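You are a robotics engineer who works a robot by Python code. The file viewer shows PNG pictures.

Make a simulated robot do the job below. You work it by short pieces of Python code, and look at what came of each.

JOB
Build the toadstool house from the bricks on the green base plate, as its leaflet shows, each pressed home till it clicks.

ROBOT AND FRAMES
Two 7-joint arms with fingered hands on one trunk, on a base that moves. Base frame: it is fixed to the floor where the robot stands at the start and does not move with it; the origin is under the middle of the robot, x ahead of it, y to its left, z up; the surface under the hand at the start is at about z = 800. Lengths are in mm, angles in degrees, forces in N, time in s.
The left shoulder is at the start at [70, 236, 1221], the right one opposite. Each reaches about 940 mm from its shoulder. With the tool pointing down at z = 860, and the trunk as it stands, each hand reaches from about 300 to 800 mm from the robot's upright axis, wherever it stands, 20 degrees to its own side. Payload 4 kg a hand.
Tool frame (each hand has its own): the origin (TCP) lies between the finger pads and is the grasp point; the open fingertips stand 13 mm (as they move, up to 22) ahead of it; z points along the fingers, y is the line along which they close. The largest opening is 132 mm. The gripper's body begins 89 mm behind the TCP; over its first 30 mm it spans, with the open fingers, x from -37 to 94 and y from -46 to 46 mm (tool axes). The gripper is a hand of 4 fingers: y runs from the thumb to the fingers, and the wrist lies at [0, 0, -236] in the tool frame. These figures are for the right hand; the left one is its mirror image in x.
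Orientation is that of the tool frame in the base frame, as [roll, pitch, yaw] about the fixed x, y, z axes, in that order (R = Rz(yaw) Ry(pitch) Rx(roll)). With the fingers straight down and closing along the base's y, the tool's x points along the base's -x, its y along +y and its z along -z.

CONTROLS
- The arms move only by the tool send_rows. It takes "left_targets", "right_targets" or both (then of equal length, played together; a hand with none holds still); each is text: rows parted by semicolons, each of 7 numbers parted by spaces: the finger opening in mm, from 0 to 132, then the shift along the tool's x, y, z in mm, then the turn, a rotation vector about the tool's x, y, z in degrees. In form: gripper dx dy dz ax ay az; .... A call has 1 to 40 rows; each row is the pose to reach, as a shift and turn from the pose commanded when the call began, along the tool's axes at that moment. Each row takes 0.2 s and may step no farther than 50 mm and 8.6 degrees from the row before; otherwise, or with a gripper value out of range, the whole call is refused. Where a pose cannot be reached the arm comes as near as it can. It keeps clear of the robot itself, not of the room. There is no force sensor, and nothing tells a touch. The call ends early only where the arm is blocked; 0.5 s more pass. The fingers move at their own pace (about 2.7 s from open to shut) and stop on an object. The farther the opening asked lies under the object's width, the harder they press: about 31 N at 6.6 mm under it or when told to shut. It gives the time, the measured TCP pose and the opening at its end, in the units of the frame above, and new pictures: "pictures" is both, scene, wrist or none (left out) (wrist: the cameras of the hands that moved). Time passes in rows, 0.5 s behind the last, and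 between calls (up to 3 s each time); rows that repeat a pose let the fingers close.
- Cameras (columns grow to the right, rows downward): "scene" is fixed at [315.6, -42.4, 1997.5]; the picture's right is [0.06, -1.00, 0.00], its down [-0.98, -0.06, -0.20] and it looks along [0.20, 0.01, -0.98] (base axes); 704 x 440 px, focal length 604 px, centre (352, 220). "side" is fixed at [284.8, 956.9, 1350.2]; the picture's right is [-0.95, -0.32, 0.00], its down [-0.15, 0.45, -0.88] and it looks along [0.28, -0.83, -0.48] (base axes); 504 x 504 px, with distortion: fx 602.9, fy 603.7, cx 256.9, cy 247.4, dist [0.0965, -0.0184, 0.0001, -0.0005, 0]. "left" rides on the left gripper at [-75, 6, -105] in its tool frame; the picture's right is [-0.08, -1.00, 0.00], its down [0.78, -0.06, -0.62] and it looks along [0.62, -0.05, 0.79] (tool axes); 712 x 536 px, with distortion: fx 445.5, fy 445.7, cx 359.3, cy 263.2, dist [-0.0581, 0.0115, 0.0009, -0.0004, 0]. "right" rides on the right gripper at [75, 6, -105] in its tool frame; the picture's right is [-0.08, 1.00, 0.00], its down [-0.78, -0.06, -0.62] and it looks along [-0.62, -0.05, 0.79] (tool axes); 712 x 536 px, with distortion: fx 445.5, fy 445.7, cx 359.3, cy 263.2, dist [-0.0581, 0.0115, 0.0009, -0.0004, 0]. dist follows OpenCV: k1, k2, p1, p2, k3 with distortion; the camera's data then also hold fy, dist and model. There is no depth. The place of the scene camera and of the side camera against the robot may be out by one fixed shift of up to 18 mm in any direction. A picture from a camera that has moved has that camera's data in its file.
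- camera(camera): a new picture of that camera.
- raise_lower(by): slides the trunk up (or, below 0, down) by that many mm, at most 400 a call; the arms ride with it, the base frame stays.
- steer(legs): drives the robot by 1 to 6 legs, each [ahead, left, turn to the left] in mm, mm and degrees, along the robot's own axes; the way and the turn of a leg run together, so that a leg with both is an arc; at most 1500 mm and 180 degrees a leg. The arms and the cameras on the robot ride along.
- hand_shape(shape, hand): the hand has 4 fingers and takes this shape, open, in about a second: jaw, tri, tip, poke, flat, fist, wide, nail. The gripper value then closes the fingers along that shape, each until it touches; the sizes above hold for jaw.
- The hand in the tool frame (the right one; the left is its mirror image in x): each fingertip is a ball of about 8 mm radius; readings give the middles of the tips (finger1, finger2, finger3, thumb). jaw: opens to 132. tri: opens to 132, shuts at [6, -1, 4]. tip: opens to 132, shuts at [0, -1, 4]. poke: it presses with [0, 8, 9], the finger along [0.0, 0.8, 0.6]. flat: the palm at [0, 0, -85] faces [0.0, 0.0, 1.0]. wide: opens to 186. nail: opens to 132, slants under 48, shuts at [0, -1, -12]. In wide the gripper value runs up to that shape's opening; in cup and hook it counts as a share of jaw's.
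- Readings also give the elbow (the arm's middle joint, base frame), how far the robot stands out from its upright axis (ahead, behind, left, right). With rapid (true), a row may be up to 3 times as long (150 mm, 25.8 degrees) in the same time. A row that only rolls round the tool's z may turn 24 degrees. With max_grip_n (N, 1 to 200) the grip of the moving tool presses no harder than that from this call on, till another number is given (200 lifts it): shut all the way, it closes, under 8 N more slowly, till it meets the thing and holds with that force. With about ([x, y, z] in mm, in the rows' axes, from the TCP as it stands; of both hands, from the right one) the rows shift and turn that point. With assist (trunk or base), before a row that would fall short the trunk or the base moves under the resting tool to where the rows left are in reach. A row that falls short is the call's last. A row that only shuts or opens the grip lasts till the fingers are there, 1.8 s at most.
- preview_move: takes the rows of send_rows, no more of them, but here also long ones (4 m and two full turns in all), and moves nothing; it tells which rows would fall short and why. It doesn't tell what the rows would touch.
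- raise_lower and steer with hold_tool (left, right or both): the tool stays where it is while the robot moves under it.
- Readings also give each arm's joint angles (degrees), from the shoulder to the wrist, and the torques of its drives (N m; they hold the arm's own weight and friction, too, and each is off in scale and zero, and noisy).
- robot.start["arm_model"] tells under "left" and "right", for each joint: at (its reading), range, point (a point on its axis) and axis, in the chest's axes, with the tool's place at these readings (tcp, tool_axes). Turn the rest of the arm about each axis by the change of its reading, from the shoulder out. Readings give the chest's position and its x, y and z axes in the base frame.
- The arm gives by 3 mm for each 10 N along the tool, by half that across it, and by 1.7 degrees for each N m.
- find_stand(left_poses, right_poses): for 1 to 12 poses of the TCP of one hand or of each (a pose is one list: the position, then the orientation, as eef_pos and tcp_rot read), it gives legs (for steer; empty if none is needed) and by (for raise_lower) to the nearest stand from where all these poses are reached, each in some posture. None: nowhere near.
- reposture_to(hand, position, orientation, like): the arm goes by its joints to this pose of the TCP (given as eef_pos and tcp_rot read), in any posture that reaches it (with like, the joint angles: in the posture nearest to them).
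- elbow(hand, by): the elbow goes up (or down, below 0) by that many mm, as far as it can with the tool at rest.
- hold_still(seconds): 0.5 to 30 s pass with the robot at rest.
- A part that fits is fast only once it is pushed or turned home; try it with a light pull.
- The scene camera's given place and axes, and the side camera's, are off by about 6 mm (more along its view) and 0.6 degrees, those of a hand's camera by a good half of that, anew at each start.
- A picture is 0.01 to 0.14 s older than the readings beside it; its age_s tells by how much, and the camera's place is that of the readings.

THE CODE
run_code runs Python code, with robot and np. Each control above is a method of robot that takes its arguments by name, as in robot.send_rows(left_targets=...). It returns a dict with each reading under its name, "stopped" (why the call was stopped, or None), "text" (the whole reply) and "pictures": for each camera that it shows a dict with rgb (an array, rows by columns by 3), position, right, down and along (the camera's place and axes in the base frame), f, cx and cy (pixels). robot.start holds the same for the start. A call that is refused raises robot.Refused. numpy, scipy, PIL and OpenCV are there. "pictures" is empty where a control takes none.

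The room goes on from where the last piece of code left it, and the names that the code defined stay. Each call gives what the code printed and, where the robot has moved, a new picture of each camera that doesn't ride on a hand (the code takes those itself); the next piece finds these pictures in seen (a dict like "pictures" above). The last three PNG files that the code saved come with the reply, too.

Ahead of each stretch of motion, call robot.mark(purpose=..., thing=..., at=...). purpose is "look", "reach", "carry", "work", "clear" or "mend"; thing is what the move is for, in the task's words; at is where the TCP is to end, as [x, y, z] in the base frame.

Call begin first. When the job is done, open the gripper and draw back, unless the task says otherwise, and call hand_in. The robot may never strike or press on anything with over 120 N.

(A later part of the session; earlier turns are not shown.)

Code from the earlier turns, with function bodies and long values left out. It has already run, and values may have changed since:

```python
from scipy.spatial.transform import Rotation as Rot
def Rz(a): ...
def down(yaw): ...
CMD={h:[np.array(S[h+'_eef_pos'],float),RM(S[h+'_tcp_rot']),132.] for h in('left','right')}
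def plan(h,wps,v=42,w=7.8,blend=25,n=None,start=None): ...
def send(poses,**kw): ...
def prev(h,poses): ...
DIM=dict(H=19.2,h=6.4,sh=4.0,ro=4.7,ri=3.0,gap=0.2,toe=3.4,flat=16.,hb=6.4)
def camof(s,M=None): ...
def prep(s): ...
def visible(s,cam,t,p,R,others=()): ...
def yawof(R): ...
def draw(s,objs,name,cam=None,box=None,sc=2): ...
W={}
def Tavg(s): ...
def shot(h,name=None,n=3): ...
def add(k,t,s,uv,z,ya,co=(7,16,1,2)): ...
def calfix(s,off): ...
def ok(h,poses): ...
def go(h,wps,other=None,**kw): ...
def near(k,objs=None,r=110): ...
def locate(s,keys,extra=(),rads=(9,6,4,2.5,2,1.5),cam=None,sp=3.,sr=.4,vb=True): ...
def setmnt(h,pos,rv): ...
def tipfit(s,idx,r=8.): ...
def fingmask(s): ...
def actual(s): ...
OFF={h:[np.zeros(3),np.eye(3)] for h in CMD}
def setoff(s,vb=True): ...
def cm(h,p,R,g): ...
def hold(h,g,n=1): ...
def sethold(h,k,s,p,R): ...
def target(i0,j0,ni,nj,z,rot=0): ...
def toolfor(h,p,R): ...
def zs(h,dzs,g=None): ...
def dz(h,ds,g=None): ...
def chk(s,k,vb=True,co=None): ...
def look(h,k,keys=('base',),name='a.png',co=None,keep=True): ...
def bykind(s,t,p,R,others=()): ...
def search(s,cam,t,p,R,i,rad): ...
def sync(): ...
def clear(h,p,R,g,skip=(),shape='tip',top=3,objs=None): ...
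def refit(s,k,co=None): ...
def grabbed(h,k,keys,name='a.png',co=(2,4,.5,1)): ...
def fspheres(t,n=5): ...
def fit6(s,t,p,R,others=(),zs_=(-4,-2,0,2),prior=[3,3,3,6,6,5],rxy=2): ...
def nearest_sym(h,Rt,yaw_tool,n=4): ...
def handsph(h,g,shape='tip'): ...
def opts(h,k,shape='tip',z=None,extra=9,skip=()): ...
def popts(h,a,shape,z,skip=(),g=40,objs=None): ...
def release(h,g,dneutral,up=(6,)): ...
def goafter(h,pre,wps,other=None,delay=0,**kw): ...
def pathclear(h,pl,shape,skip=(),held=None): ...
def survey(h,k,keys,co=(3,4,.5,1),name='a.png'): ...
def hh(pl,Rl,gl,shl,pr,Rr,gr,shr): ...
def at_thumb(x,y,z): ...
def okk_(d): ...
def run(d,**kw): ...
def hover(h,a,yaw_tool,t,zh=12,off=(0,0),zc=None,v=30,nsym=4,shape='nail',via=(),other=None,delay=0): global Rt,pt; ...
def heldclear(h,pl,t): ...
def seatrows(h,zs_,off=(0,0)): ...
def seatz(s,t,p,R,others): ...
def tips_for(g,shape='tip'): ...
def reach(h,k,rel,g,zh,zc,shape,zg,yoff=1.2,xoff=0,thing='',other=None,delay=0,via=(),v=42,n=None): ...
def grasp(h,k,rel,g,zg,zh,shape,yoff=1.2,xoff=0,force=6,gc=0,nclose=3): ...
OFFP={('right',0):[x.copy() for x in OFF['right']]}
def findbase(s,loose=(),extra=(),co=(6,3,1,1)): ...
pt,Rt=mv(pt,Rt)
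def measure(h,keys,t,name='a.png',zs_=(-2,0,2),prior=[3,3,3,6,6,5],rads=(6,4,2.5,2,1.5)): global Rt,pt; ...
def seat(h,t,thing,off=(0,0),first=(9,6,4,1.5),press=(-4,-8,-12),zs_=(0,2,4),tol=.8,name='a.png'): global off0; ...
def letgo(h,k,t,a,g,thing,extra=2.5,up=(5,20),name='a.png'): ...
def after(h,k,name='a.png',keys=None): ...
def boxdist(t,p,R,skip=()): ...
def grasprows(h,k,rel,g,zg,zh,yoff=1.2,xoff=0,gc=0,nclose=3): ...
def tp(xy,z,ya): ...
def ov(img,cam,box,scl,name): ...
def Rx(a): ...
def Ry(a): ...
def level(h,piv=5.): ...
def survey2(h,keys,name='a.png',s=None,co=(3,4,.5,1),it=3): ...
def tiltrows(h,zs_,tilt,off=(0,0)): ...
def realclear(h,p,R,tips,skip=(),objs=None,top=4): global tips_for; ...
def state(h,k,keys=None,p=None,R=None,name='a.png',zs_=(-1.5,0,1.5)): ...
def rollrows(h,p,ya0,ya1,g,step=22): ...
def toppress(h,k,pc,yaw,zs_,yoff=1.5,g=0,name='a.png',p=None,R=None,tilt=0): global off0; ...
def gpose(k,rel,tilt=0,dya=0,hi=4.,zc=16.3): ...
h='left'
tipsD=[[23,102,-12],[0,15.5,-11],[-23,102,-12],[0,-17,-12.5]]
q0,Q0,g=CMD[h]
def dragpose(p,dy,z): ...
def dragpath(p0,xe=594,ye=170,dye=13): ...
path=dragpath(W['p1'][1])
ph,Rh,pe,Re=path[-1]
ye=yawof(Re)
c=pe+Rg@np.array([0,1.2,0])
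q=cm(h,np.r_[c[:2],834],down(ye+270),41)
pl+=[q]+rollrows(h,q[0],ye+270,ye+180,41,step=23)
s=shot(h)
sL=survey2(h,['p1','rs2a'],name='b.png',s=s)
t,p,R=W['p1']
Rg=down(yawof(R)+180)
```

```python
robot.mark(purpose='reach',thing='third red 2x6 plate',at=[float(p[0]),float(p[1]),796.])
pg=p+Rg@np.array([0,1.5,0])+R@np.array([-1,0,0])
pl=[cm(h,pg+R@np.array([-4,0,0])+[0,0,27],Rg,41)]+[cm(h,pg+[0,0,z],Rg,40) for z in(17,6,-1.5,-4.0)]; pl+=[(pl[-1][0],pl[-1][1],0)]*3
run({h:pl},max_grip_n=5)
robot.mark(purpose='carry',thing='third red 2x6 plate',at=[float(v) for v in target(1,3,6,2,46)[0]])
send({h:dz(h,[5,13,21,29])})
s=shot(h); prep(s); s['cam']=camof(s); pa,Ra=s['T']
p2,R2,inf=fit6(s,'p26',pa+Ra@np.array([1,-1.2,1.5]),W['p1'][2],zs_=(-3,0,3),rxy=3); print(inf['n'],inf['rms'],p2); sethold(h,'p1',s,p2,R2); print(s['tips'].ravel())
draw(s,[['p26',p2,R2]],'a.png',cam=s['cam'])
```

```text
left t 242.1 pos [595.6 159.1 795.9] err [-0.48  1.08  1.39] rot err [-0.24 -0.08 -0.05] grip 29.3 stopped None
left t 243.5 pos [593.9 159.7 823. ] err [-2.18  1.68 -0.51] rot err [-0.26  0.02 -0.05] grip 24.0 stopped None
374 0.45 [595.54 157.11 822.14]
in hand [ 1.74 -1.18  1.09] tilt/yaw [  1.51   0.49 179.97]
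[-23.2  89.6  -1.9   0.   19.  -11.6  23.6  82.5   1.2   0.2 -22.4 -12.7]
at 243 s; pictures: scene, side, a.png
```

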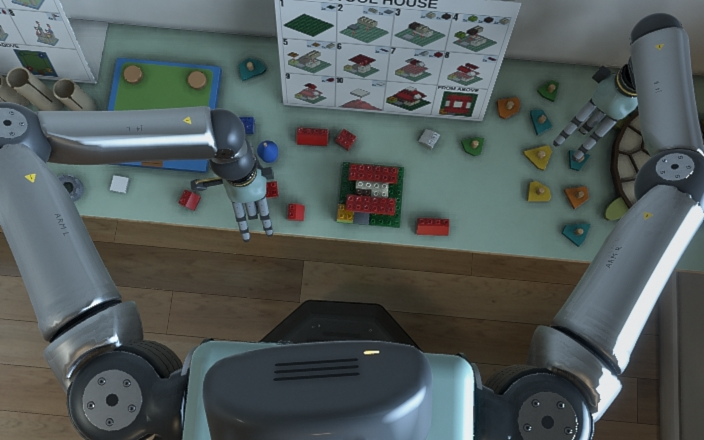

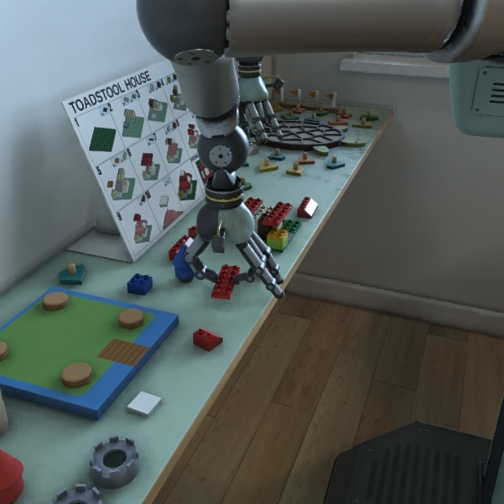

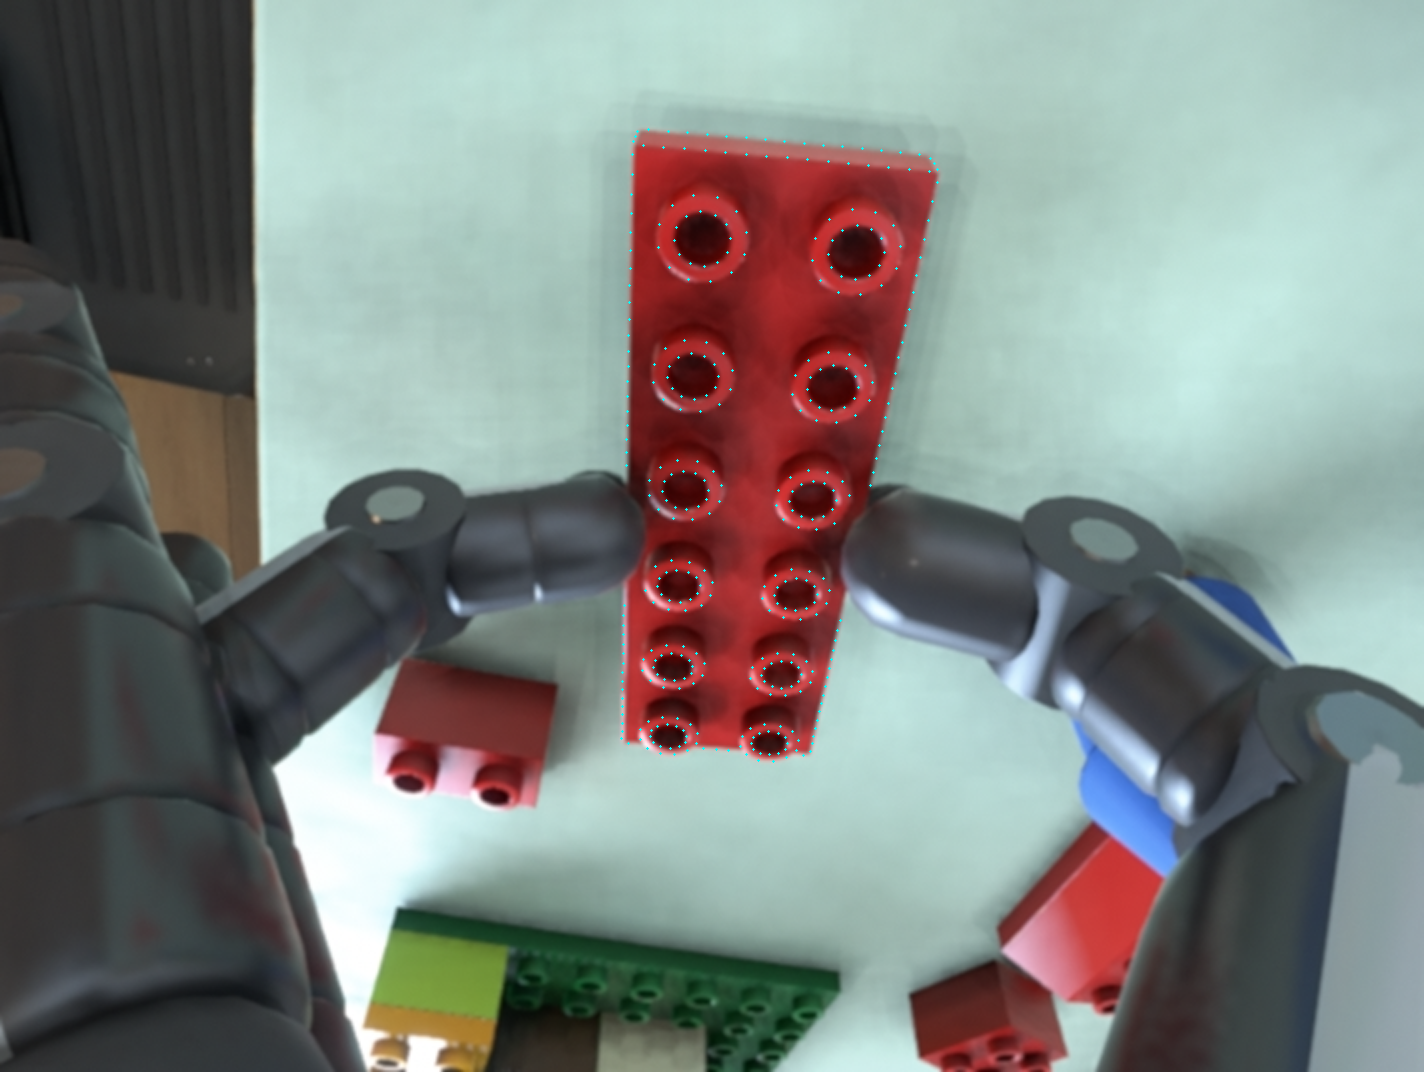

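```python
W.pop('p1'); OFF[h]=[np.array([1.6,.6,-1.5]),OFFP[('left',90)][1].copy()]
p0,R0,g=CMD[h]
pl=hover(h,(1,3,6,2,44.8),88,'p26',zh=17,zc=884,nsym=2,v=30,via=[(np.array([592,110,886.]),down(97),0)])
run({h:pl})
s,p2,R2=measure(h,None,'p26')
```

```text
hover [609.37 -75.57 862.9 ] [ 0.82  1.55 88.46]
path clearance (8.7, 'p3', 'th', array([611., -75., 861.]))
held clearance (7.4, 'p2', array([609., -76., 863.]))
left t 246.2 pos [609.  -74.4 863.4] err [-1.97  0.57  2.  ] rot err [-0.03 -0.05  0.11] grip 24.0 stopped None
base moved [-1.76 -1.21  0.  ] -0.18 159 0.47
locate n 729 / 805 rms 0.51 shift [ 0.37  0.43  0.24 -0.12  0.13 -0.03] mount [ -70.94    7.85 -100.15] [ 0.07 -0.33  0.13]
actual [609.5  -75.06 863.23] cmd-actual [ 1.47  0.09 -1.82] [ 0.07 -0.09  0.01]
fit 383 / 399 0.49
in hand [ 1.71 -1.22  1.12] tilt/yaw [  1.69   0.51 179.98]
REL target [-1.79  1.86 17.29] rot [ 0.16  0.07 -0.3 ] tips [-23.2  89.6  -1.9   0.   19.  -11.6  23.6  82.5   1.2   0.2 -22.4 -12.7]
at 246 s; pictures: scene, side, a.png
```

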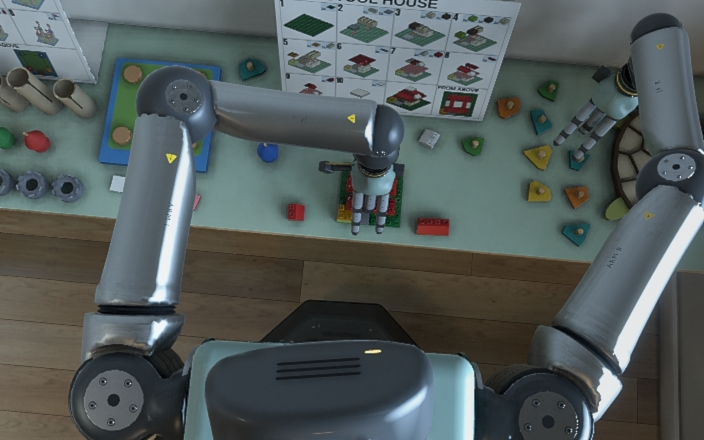

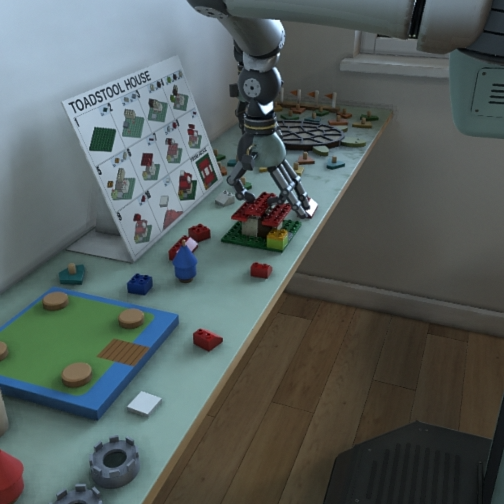

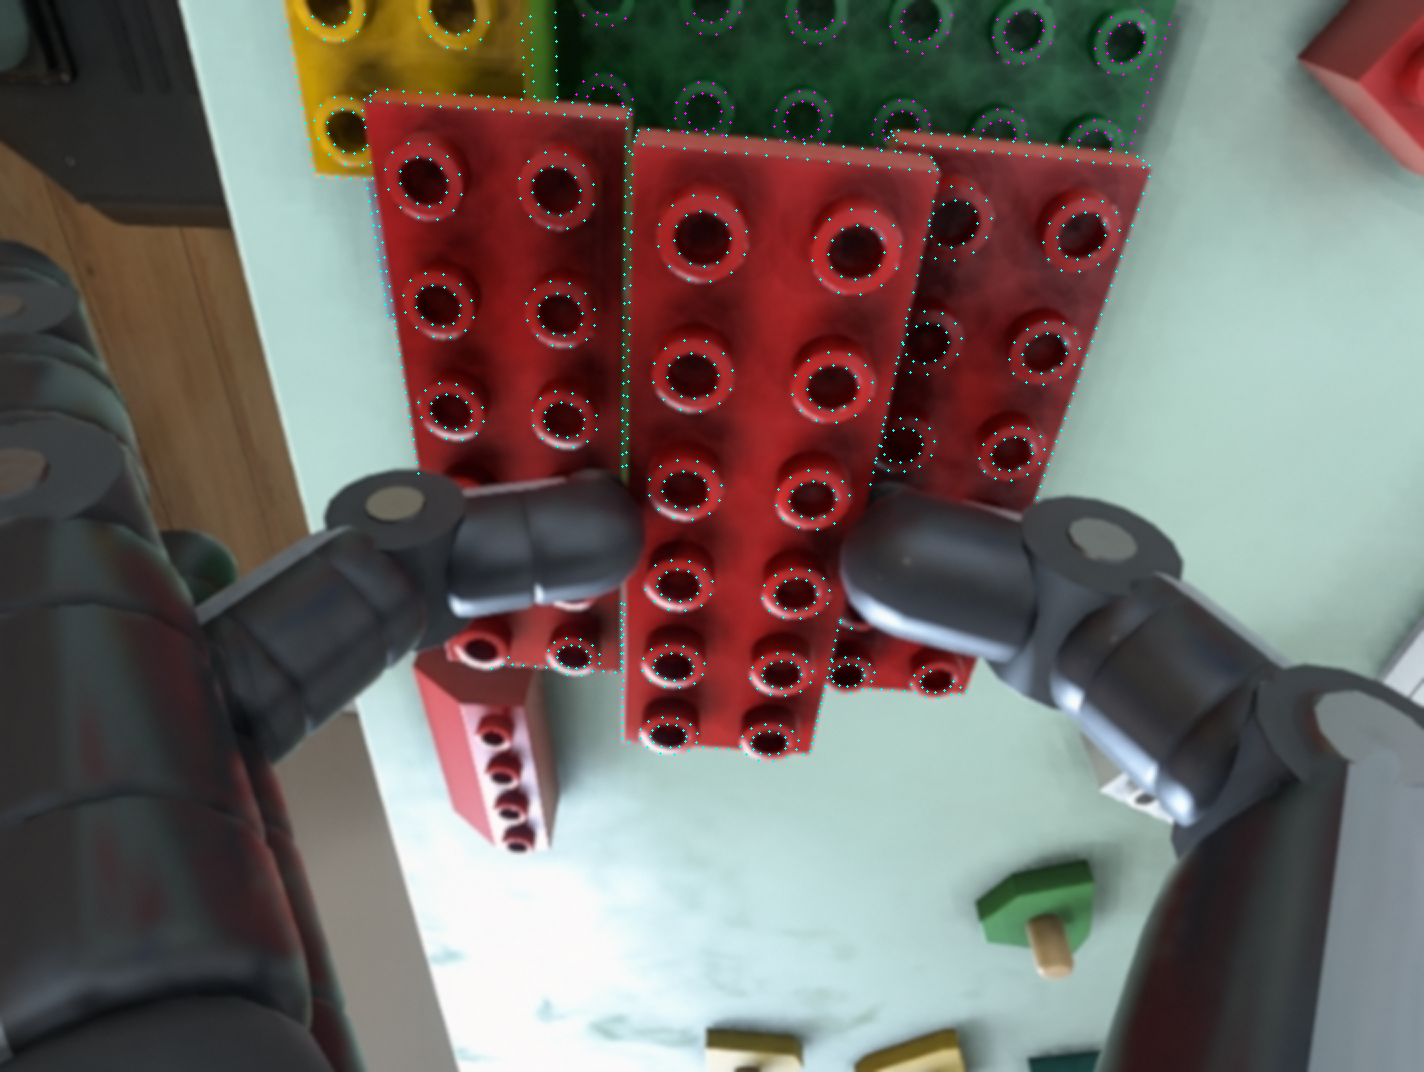

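```python
robot.mark(purpose='work',thing='fit the third red plate into the slot',at=[float(v) for v in toolfor(h,pt+[0,0,5],Rt)[0]])
off0=[x.copy() for x in OFF[h]]
run({h:seatrows(h,(14,10.5,8.2))})
s,p2,R2=measure(h,None,'p26',zs_=(-1.5,0,1.5))
```

```text
left t 247.3 pos [607.9 -75.8 853.7] err [-1.15  0.91  1.38] rot err [-0.07 -0.21 -0.09] grip 24.0 stopped None
base moved [0.66 0.49 0.  ] 0.04 172 0.59
locate n 715 / 793 rms 0.55 shift [ 0.07  0.26  0.7  -0.03  0.06 -0.  ] mount [ -70.75    8.16 -100.6 ] [ 0.14 -0.42  0.1 ]
actual [607.9  -76.22 854.06] cmd-actual [ 1.15 -0.48 -1.74] [0.02 0.18 0.2 ]
fit 377 / 398 0.4
in hand [ 1.71 -1.26  1.07] tilt/yaw [  0.69   0.51 179.92]
REL target [-0.07 -0.31  8.17] rot [-0.73  0.05 -0.29] tips [-23.2  89.6  -1.9   0.   19.  -11.6  23.5  81.2   0.7   0.2 -22.4 -12.7]
at 247 s; pictures: scene, side, a.png
```

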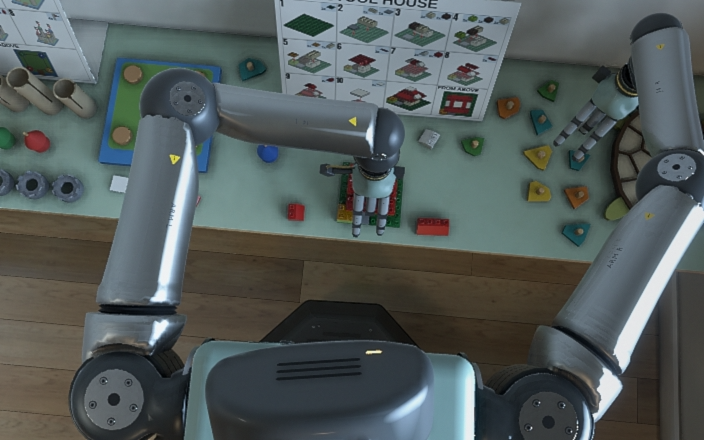

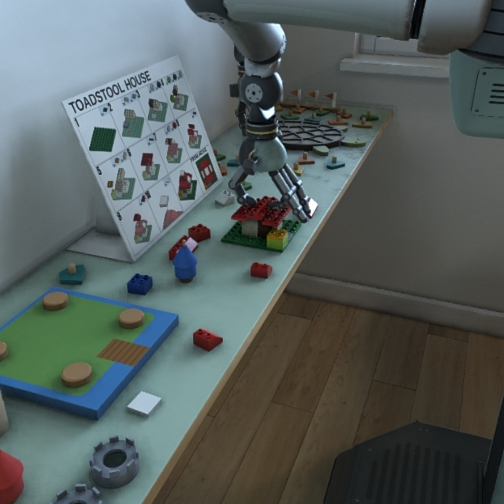

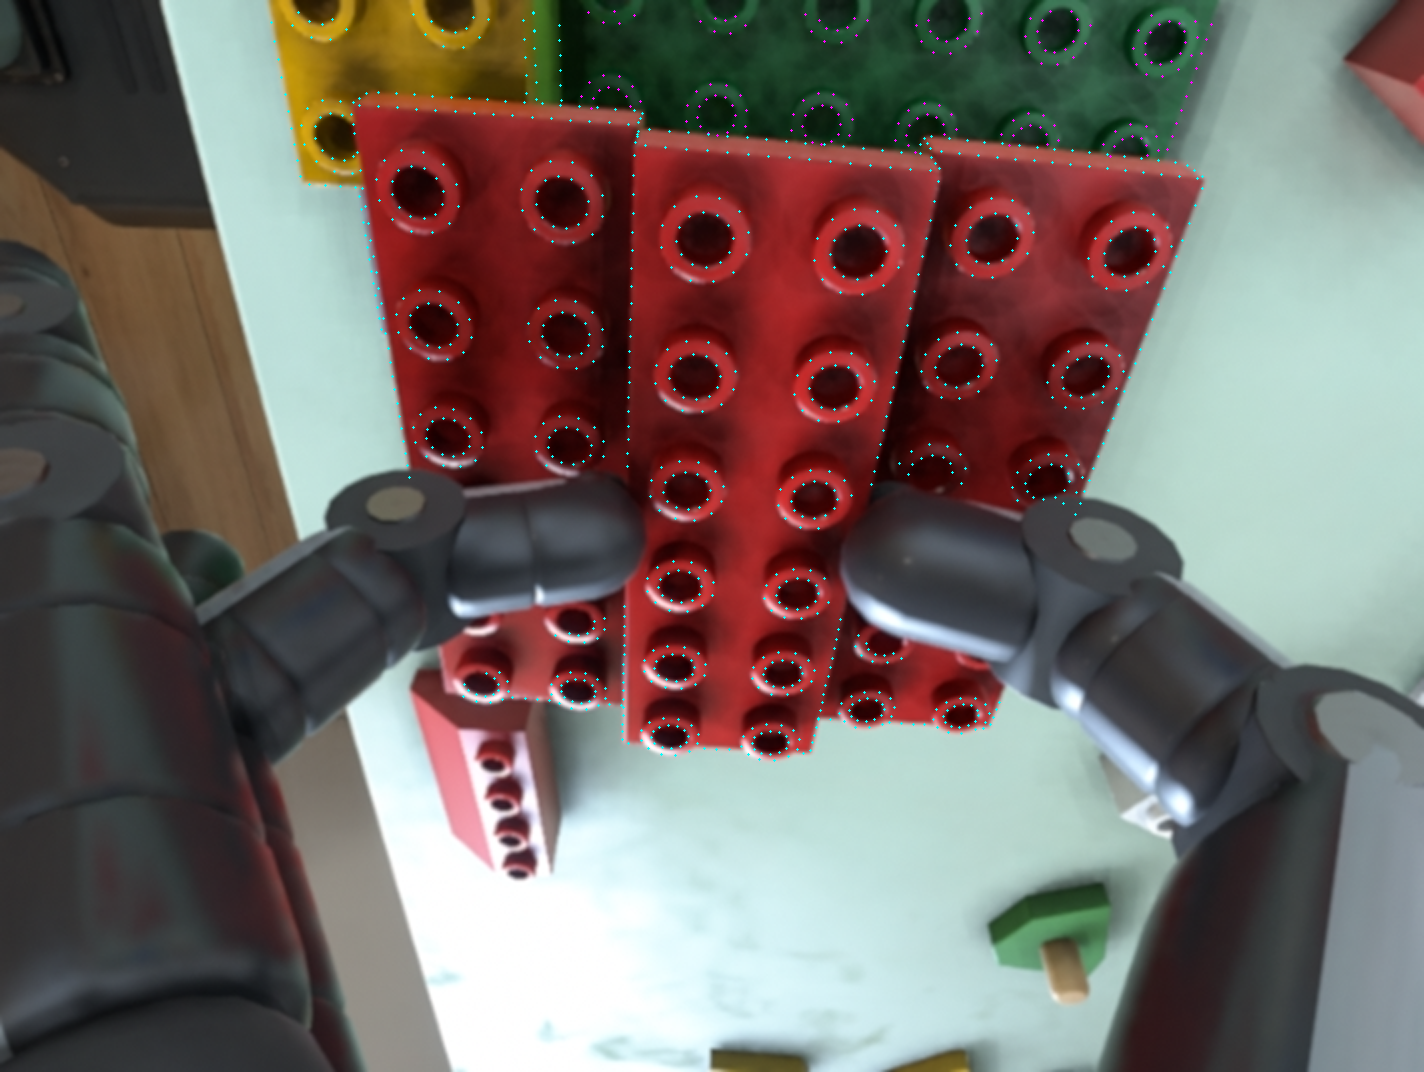

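```python
off0=[x.copy() for x in OFF[h]]
run({h:seatrows(h,(7.8,6.6,5.4,4.6))})
s,p2,R2=measure(h,None,'p26',zs_=(-1.5,0,1.5)); print('force',round((off0[0][2]-OFF[h][0][2])/.3))
```

```text
left t 248.2 pos [608.5 -77.  851.8] err [-0.83 -0.21  3.07] rot err [-0.21 -0.17  0.13] grip 24.5 stopped None
locate n 746 / 820 rms 0.53 shift [-0.1   0.45  0.4  -0.1   0.08 -0.05] mount [ -70.94    8.32 -100.3 ] [ 0.12 -0.35  0.15]
actual [608.69 -76.26 852.28] cmd-actual [ 0.64 -0.54 -3.55] [ 0.36  0.06 -0.05]
fit 383 / 401 0.45
in hand [ 1.71 -1.    0.86] tilt/yaw [  1.7    0.51 179.94]
REL target [-0.06  0.26  6.64] rot [ 0.89 -0.34  0.27] tips [-23.2  89.6  -1.9  -0.5  19.9 -11.   23.5  81.2   0.7  -0.3 -22.7 -12.7]
force 6
at 248 s; pictures: scene, side, a.png
```

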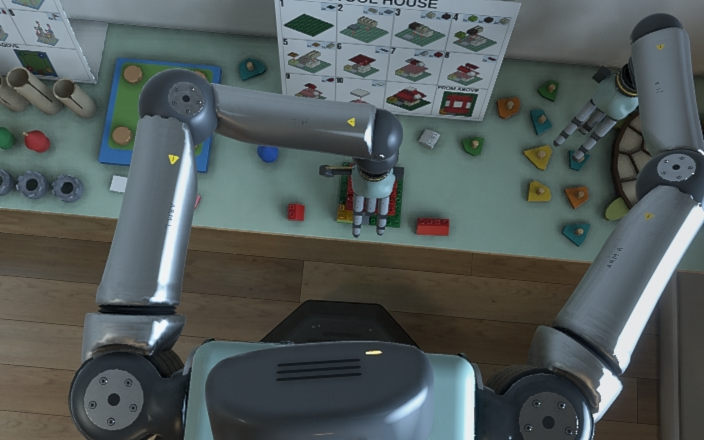

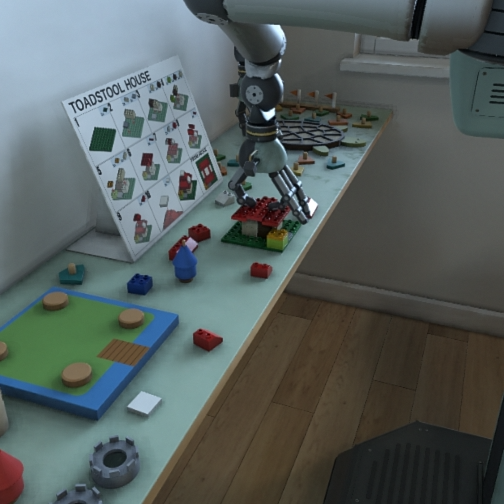

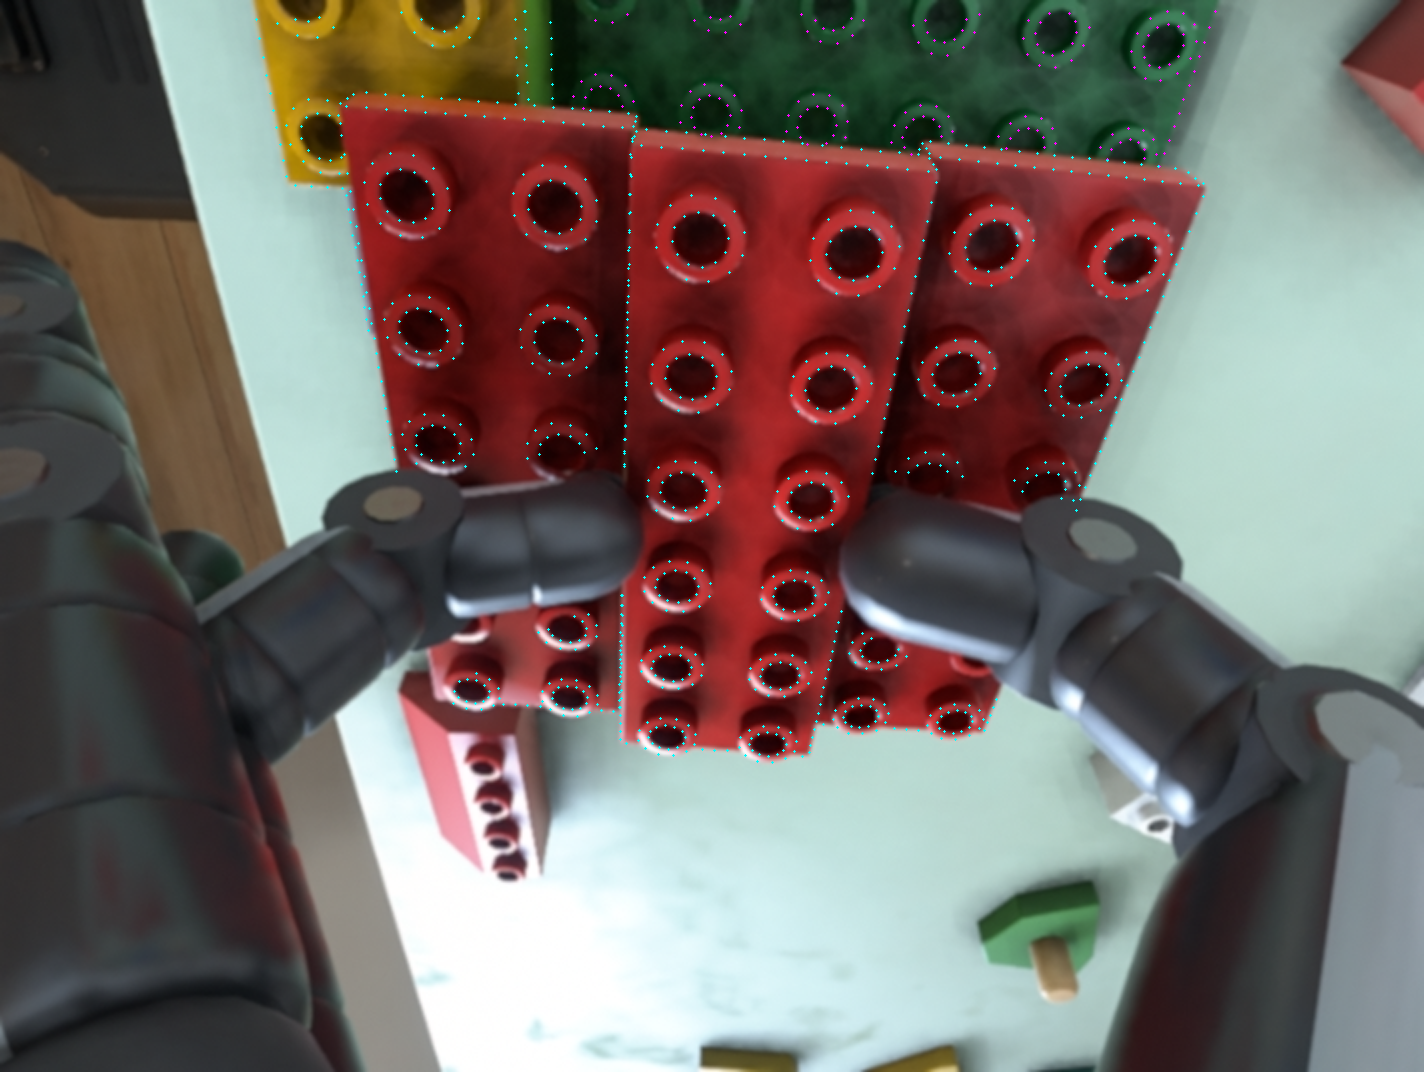

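```python
OFF[h][0][2]=off0[0][2]
pl=[tiltrows(h,(z,),tl,off=(0,oj))[0] for z,tl,oj in((7.3,1.6,.25),(6.3,2.8,.25),(5.2,2.8,.15),(5.2,2.8,-.45))]
run({h:pl})
s,p2,R2=measure(h,None,'p26',zs_=(-1.5,0,1.5)); print('force',round((off0[0][2]-OFF[h][0][2])/.3))
```

```text
left t 249.1 pos [607.2 -75.7 852.2] err [-1.4   1.14  3.12] rot err [-0.05  0.04 -0.09] grip 24.4 stopped None
locate n 741 / 817 rms 0.52 shift [ 0.3   0.3  -0.3  -0.04 -0.    0.02] mount [-70.81   7.92 -99.6 ] [ 0.2  -0.42  0.08]
actual [607.7  -76.61 851.97] cmd-actual [ 0.9  -0.22 -2.89] [0.04 0.04 0.1 ]
fit 376 / 400 0.42
in hand [ 1.69 -1.28  0.71] tilt/yaw [ -0.65   0.52 179.94]
REL target [ 0.3  -0.42  6.48] rot [ 0.43  0.33 -0.15] tips [-23.2  89.6  -1.9   0.5  19.1 -10.5  23.5  81.2   0.7   0.2 -23.  -12.1]
force 4
at 249 s; pictures: scene, side, a.png
```

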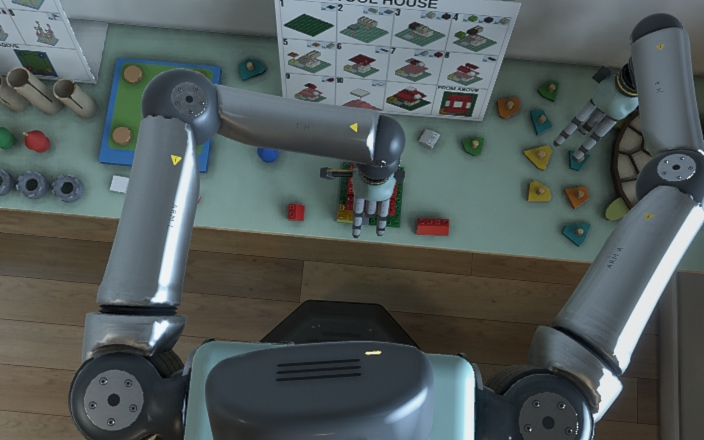

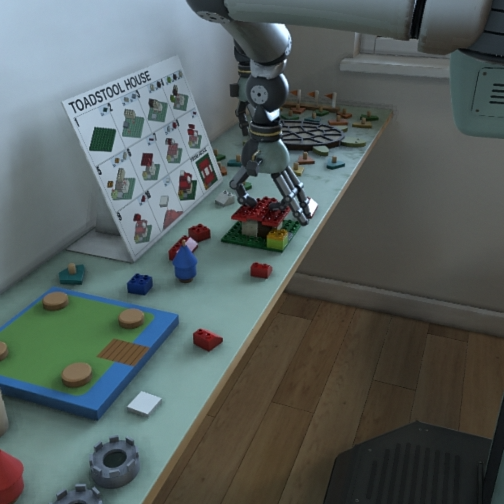

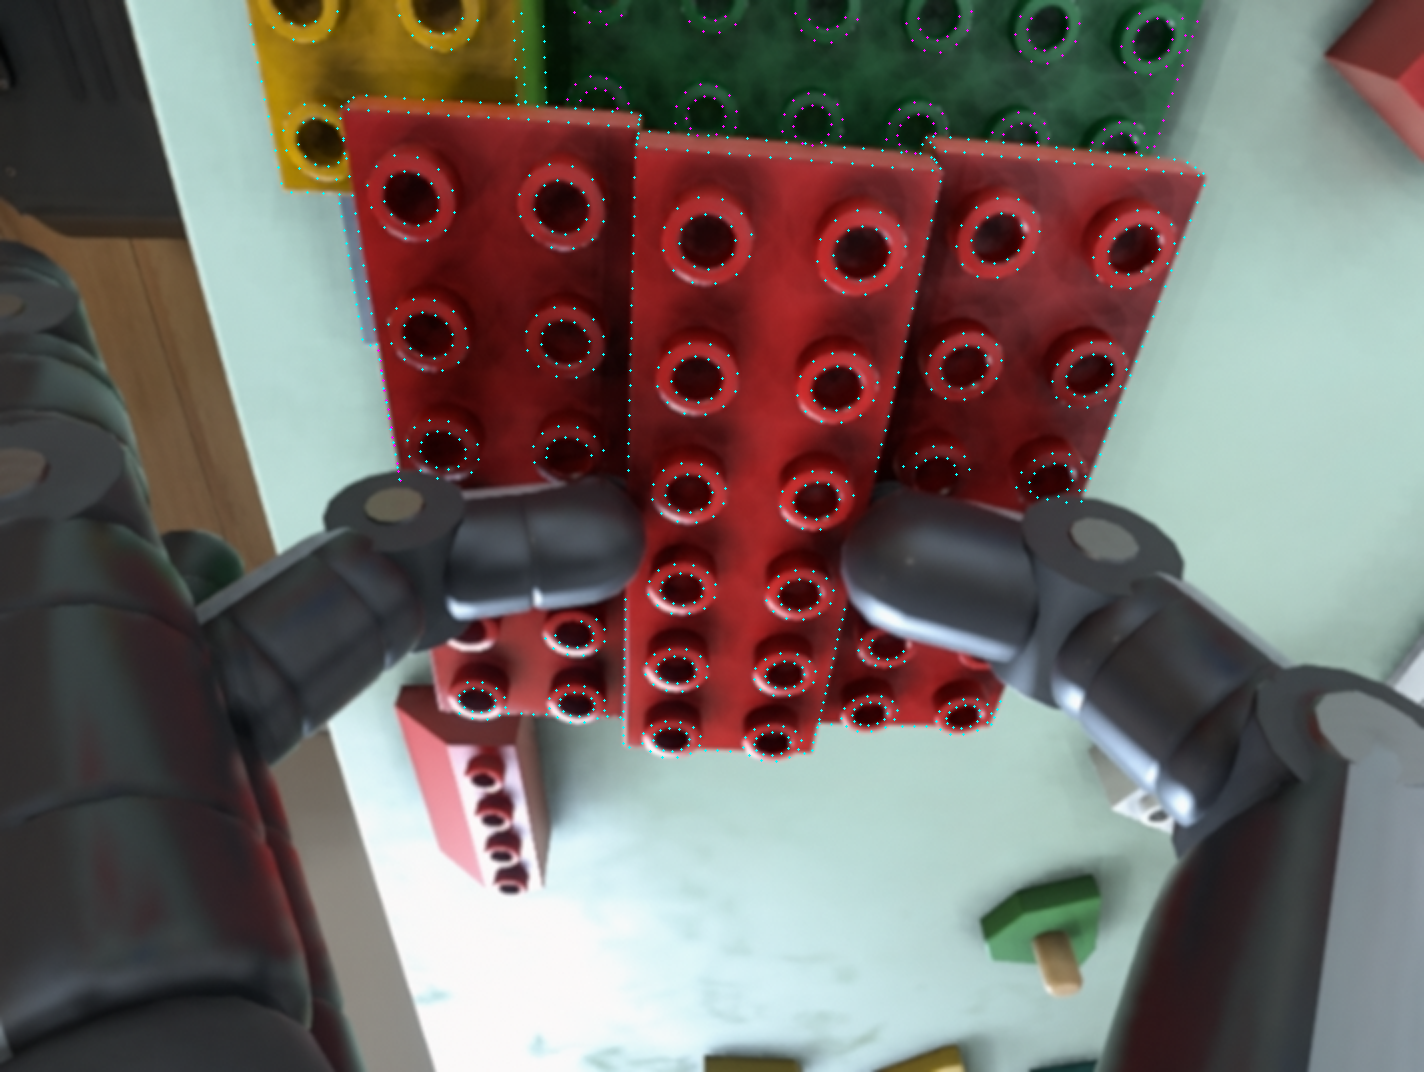

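```python
p0,R0,g=CMD[h]; RB=W['base'][2]
send({h:[(p0+RB@np.array([-.1,.3,0]),R0,g),(p0+RB@np.array([-.2,.55,-.2]),Rz(.08)@R0,g)]})
s,p2,R2=measure(h,None,'p26',zs_=(-1.5,0,1.5)); print('force',round((off0[0][2]-OFF[h][0][2])/.3))
```

```text
left t 249.6 pos [607.2 -75.7 852.1] err [-1.96  0.95  3.22] rot err [-0.05  0.04 -0.17] grip 24.4 stopped None
locate n 748 / 811 rms 0.52 shift [ 0.34  0.32 -0.26 -0.05  0.01  0.02] mount [-70.83   7.88 -99.63] [ 0.19 -0.41  0.08]
actual [607.72 -76.62 851.97] cmd-actual [ 1.44 -0.04 -3.09] [0.06 0.02 0.17]
fit 378 / 401 0.41
in hand [ 1.7  -1.28  0.72] tilt/yaw [ -0.58   0.51 179.94]
REL target [ 0.31 -0.41  6.48] rot [ 0.47  0.31 -0.15] tips [-23.2  89.6  -1.9   0.5  19.1 -10.5  23.5  81.2   0.7   0.2 -23.  -12.1]
force 4
at 250 s; pictures: scene, side, a.png
```

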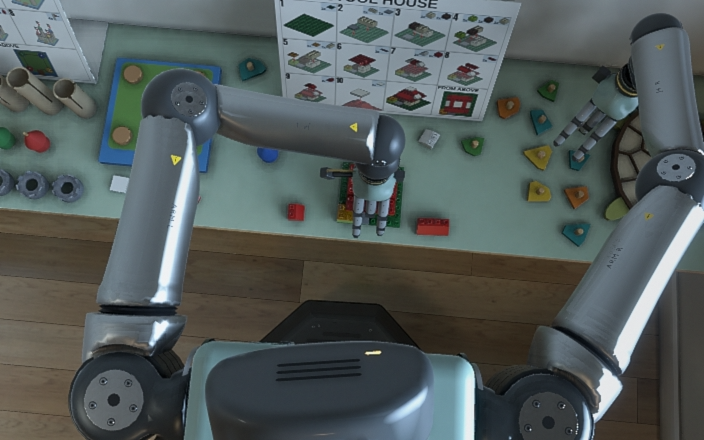

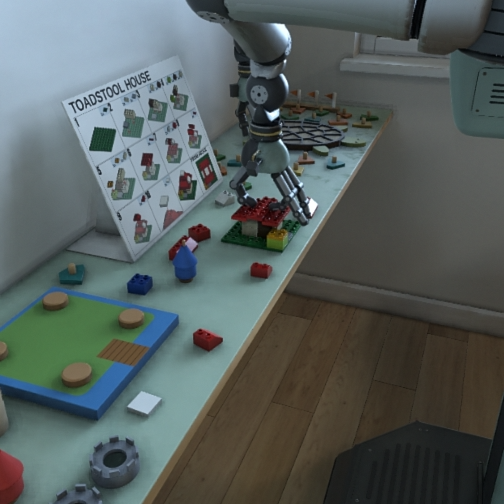

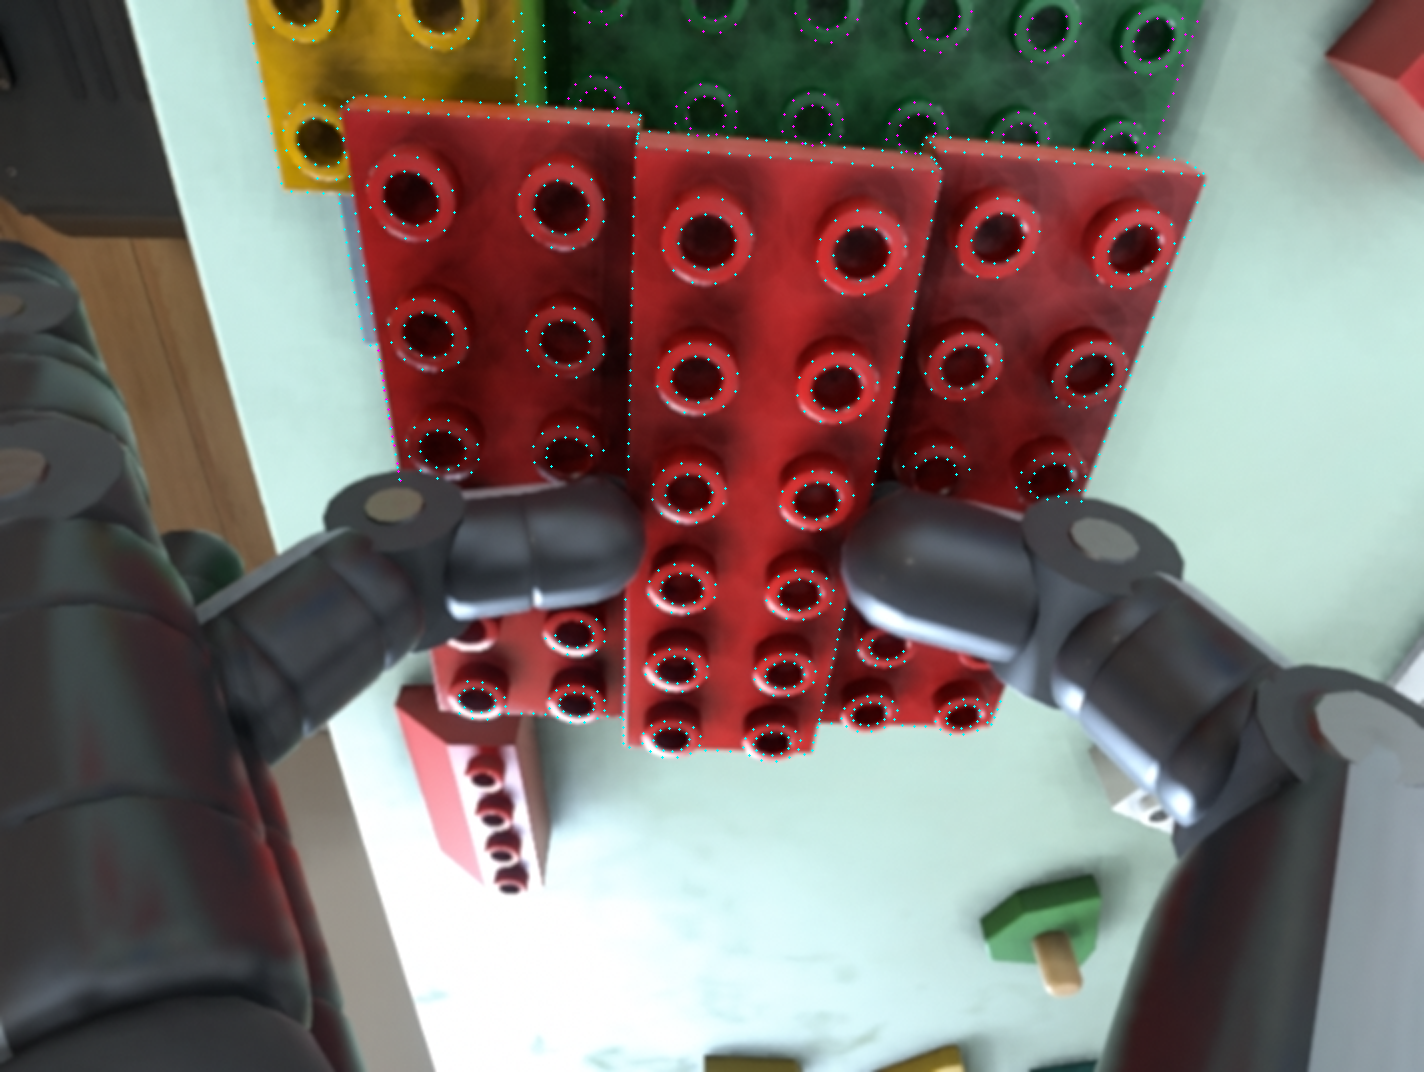

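```python
p0,R0,g=CMD[h]
send({h:[(p0+RB@np.array([-.1,.7,.2]),R0,g)]})
s,p2,R2=measure(h,None,'p26',zs_=(-1.5,0,1.5)); print('force',round((off0[0][2]-OFF[h][0][2])/.3))
```

```text
left t 250.1 pos [607.4 -75.6 852.1] err [-2.46  0.97  3.02] rot err [-0.05  0.04 -0.17] grip 24.5 stopped None
locate n 736 / 806 rms 0.52 shift [ 0.11  0.25 -0.25 -0.06 -0.01  0.02] mount [-70.76   8.1  -99.65] [ 0.21 -0.4   0.08]
actual [607.8  -76.58 851.96] cmd-actual [ 2.06  0.   -2.88] [0.09 0.03 0.19]
fit 382 / 401 0.42
in hand [ 1.69 -1.24  0.7 ] tilt/yaw [ -0.48   0.54 179.93]
REL target [ 0.26 -0.37  6.49] rot [ 0.58  0.29 -0.17] tips [-23.2  89.6  -1.9   0.5  19.1 -10.5  23.5  81.2   0.7   0.2 -23.  -12.1]
force 4
at 250 s; pictures: scene, side, a.png
```

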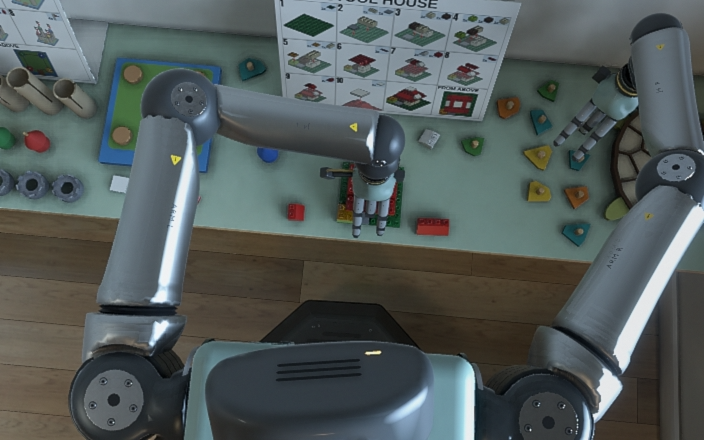

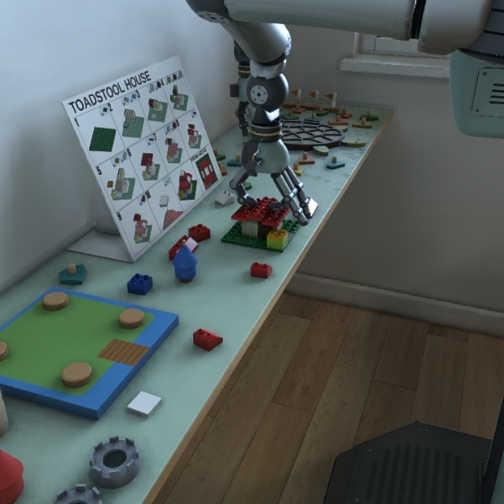

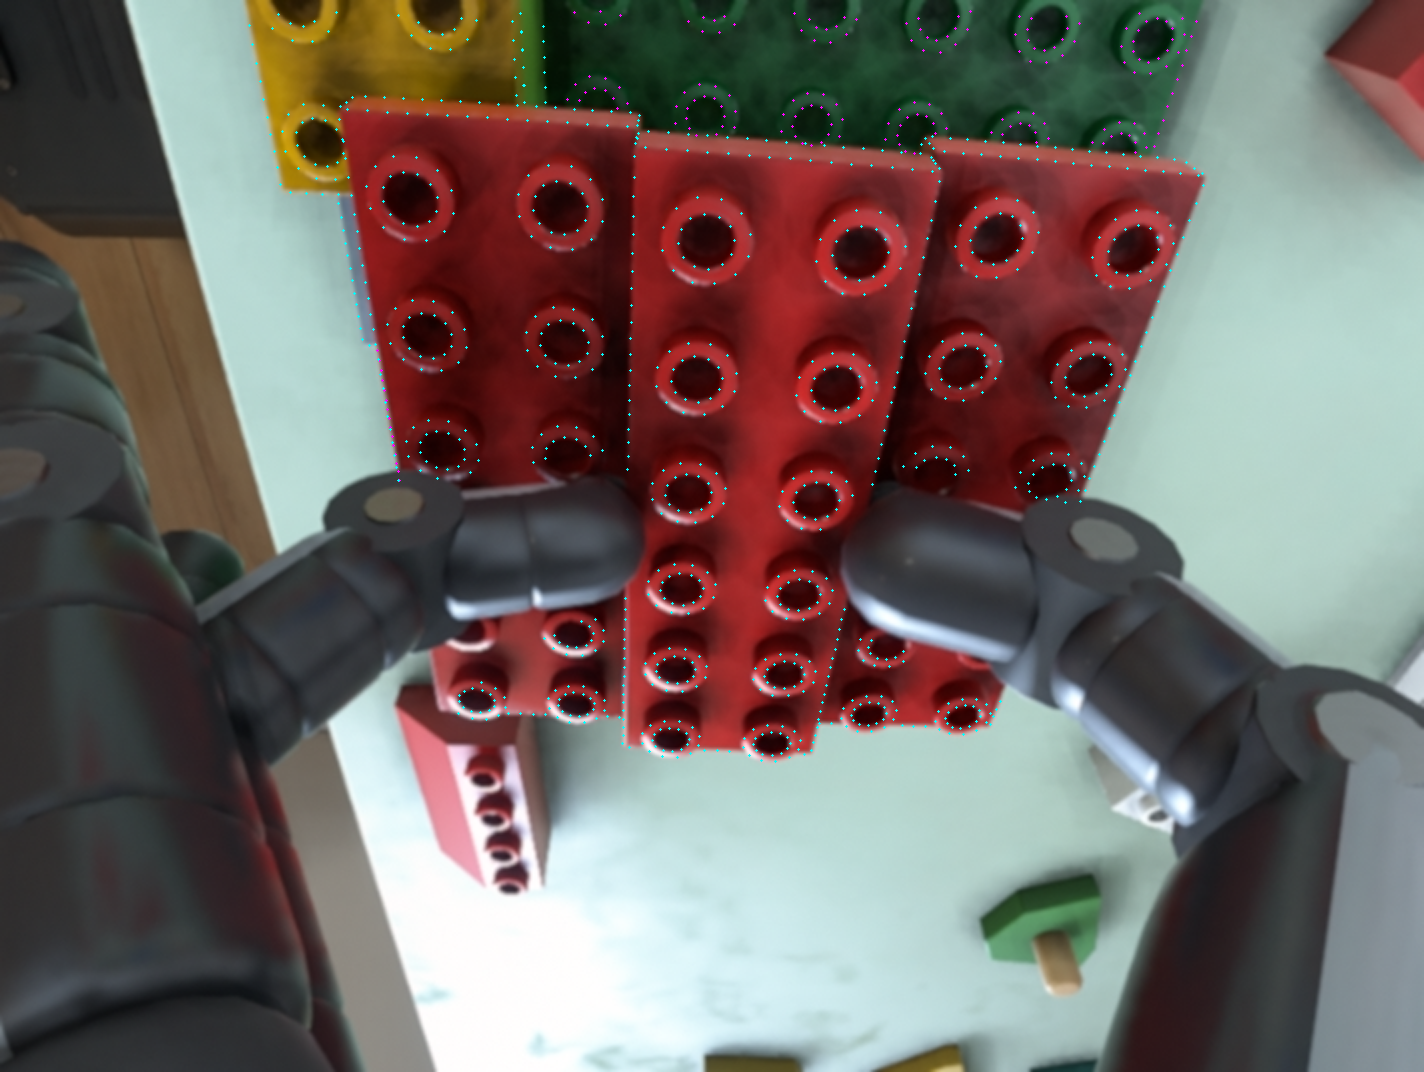

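```python
p0,R0,g=CMD[h]; Q=Rot.from_rotvec(RB[:,0]*-1.0,degrees=True).as_matrix()
send({h:[(p0+RB@np.array([0,-.25,1.5]),Q@R0,g)]})
s,p2,R2=measure(h,None,'p26',zs_=(-1.5,0,1.5)); print('force',round((off0[0][2]-OFF[h][0][2])/.3),DIM)
```

```text
left t 250.6 pos [607.4 -75.5 852.5] err [-2.21  1.07  1.92] rot err [-0.05  0.04 -0.17] grip 24.4 stopped None
locate n 719 / 782 rms 0.51 shift [ 0.03 -0.36  0.15 -0.06 -0.06  0.05] mount [ -70.14    8.15 -100.05] [ 0.26 -0.4   0.05]
actual [607.69 -76.55 852.36] cmd-actual [ 1.92 -0.01 -1.78] [0.09 0.04 0.19]
fit 381 / 401 0.42
in hand [ 1.7  -1.24  0.8 ] tilt/yaw [ -0.15   0.51 179.92]
REL target [ 0.25 -0.49  6.76] rot [-0.06  0.27 -0.19] tips [-23.2  89.6  -1.9   0.5  19.1 -10.5  23.5  81.2   0.7   0.2 -23.  -12.1]
force 0 {'H': 19.1, 'h': 6.3, 'sh': 4.25, 'ro': 4.6, 'ri': 2.9, 'gap': 0.45, 'toe': 7.1, 'flat': 15.95, 'hb': 6.3}
at 251 s; pictures: scene, side, a.png
```

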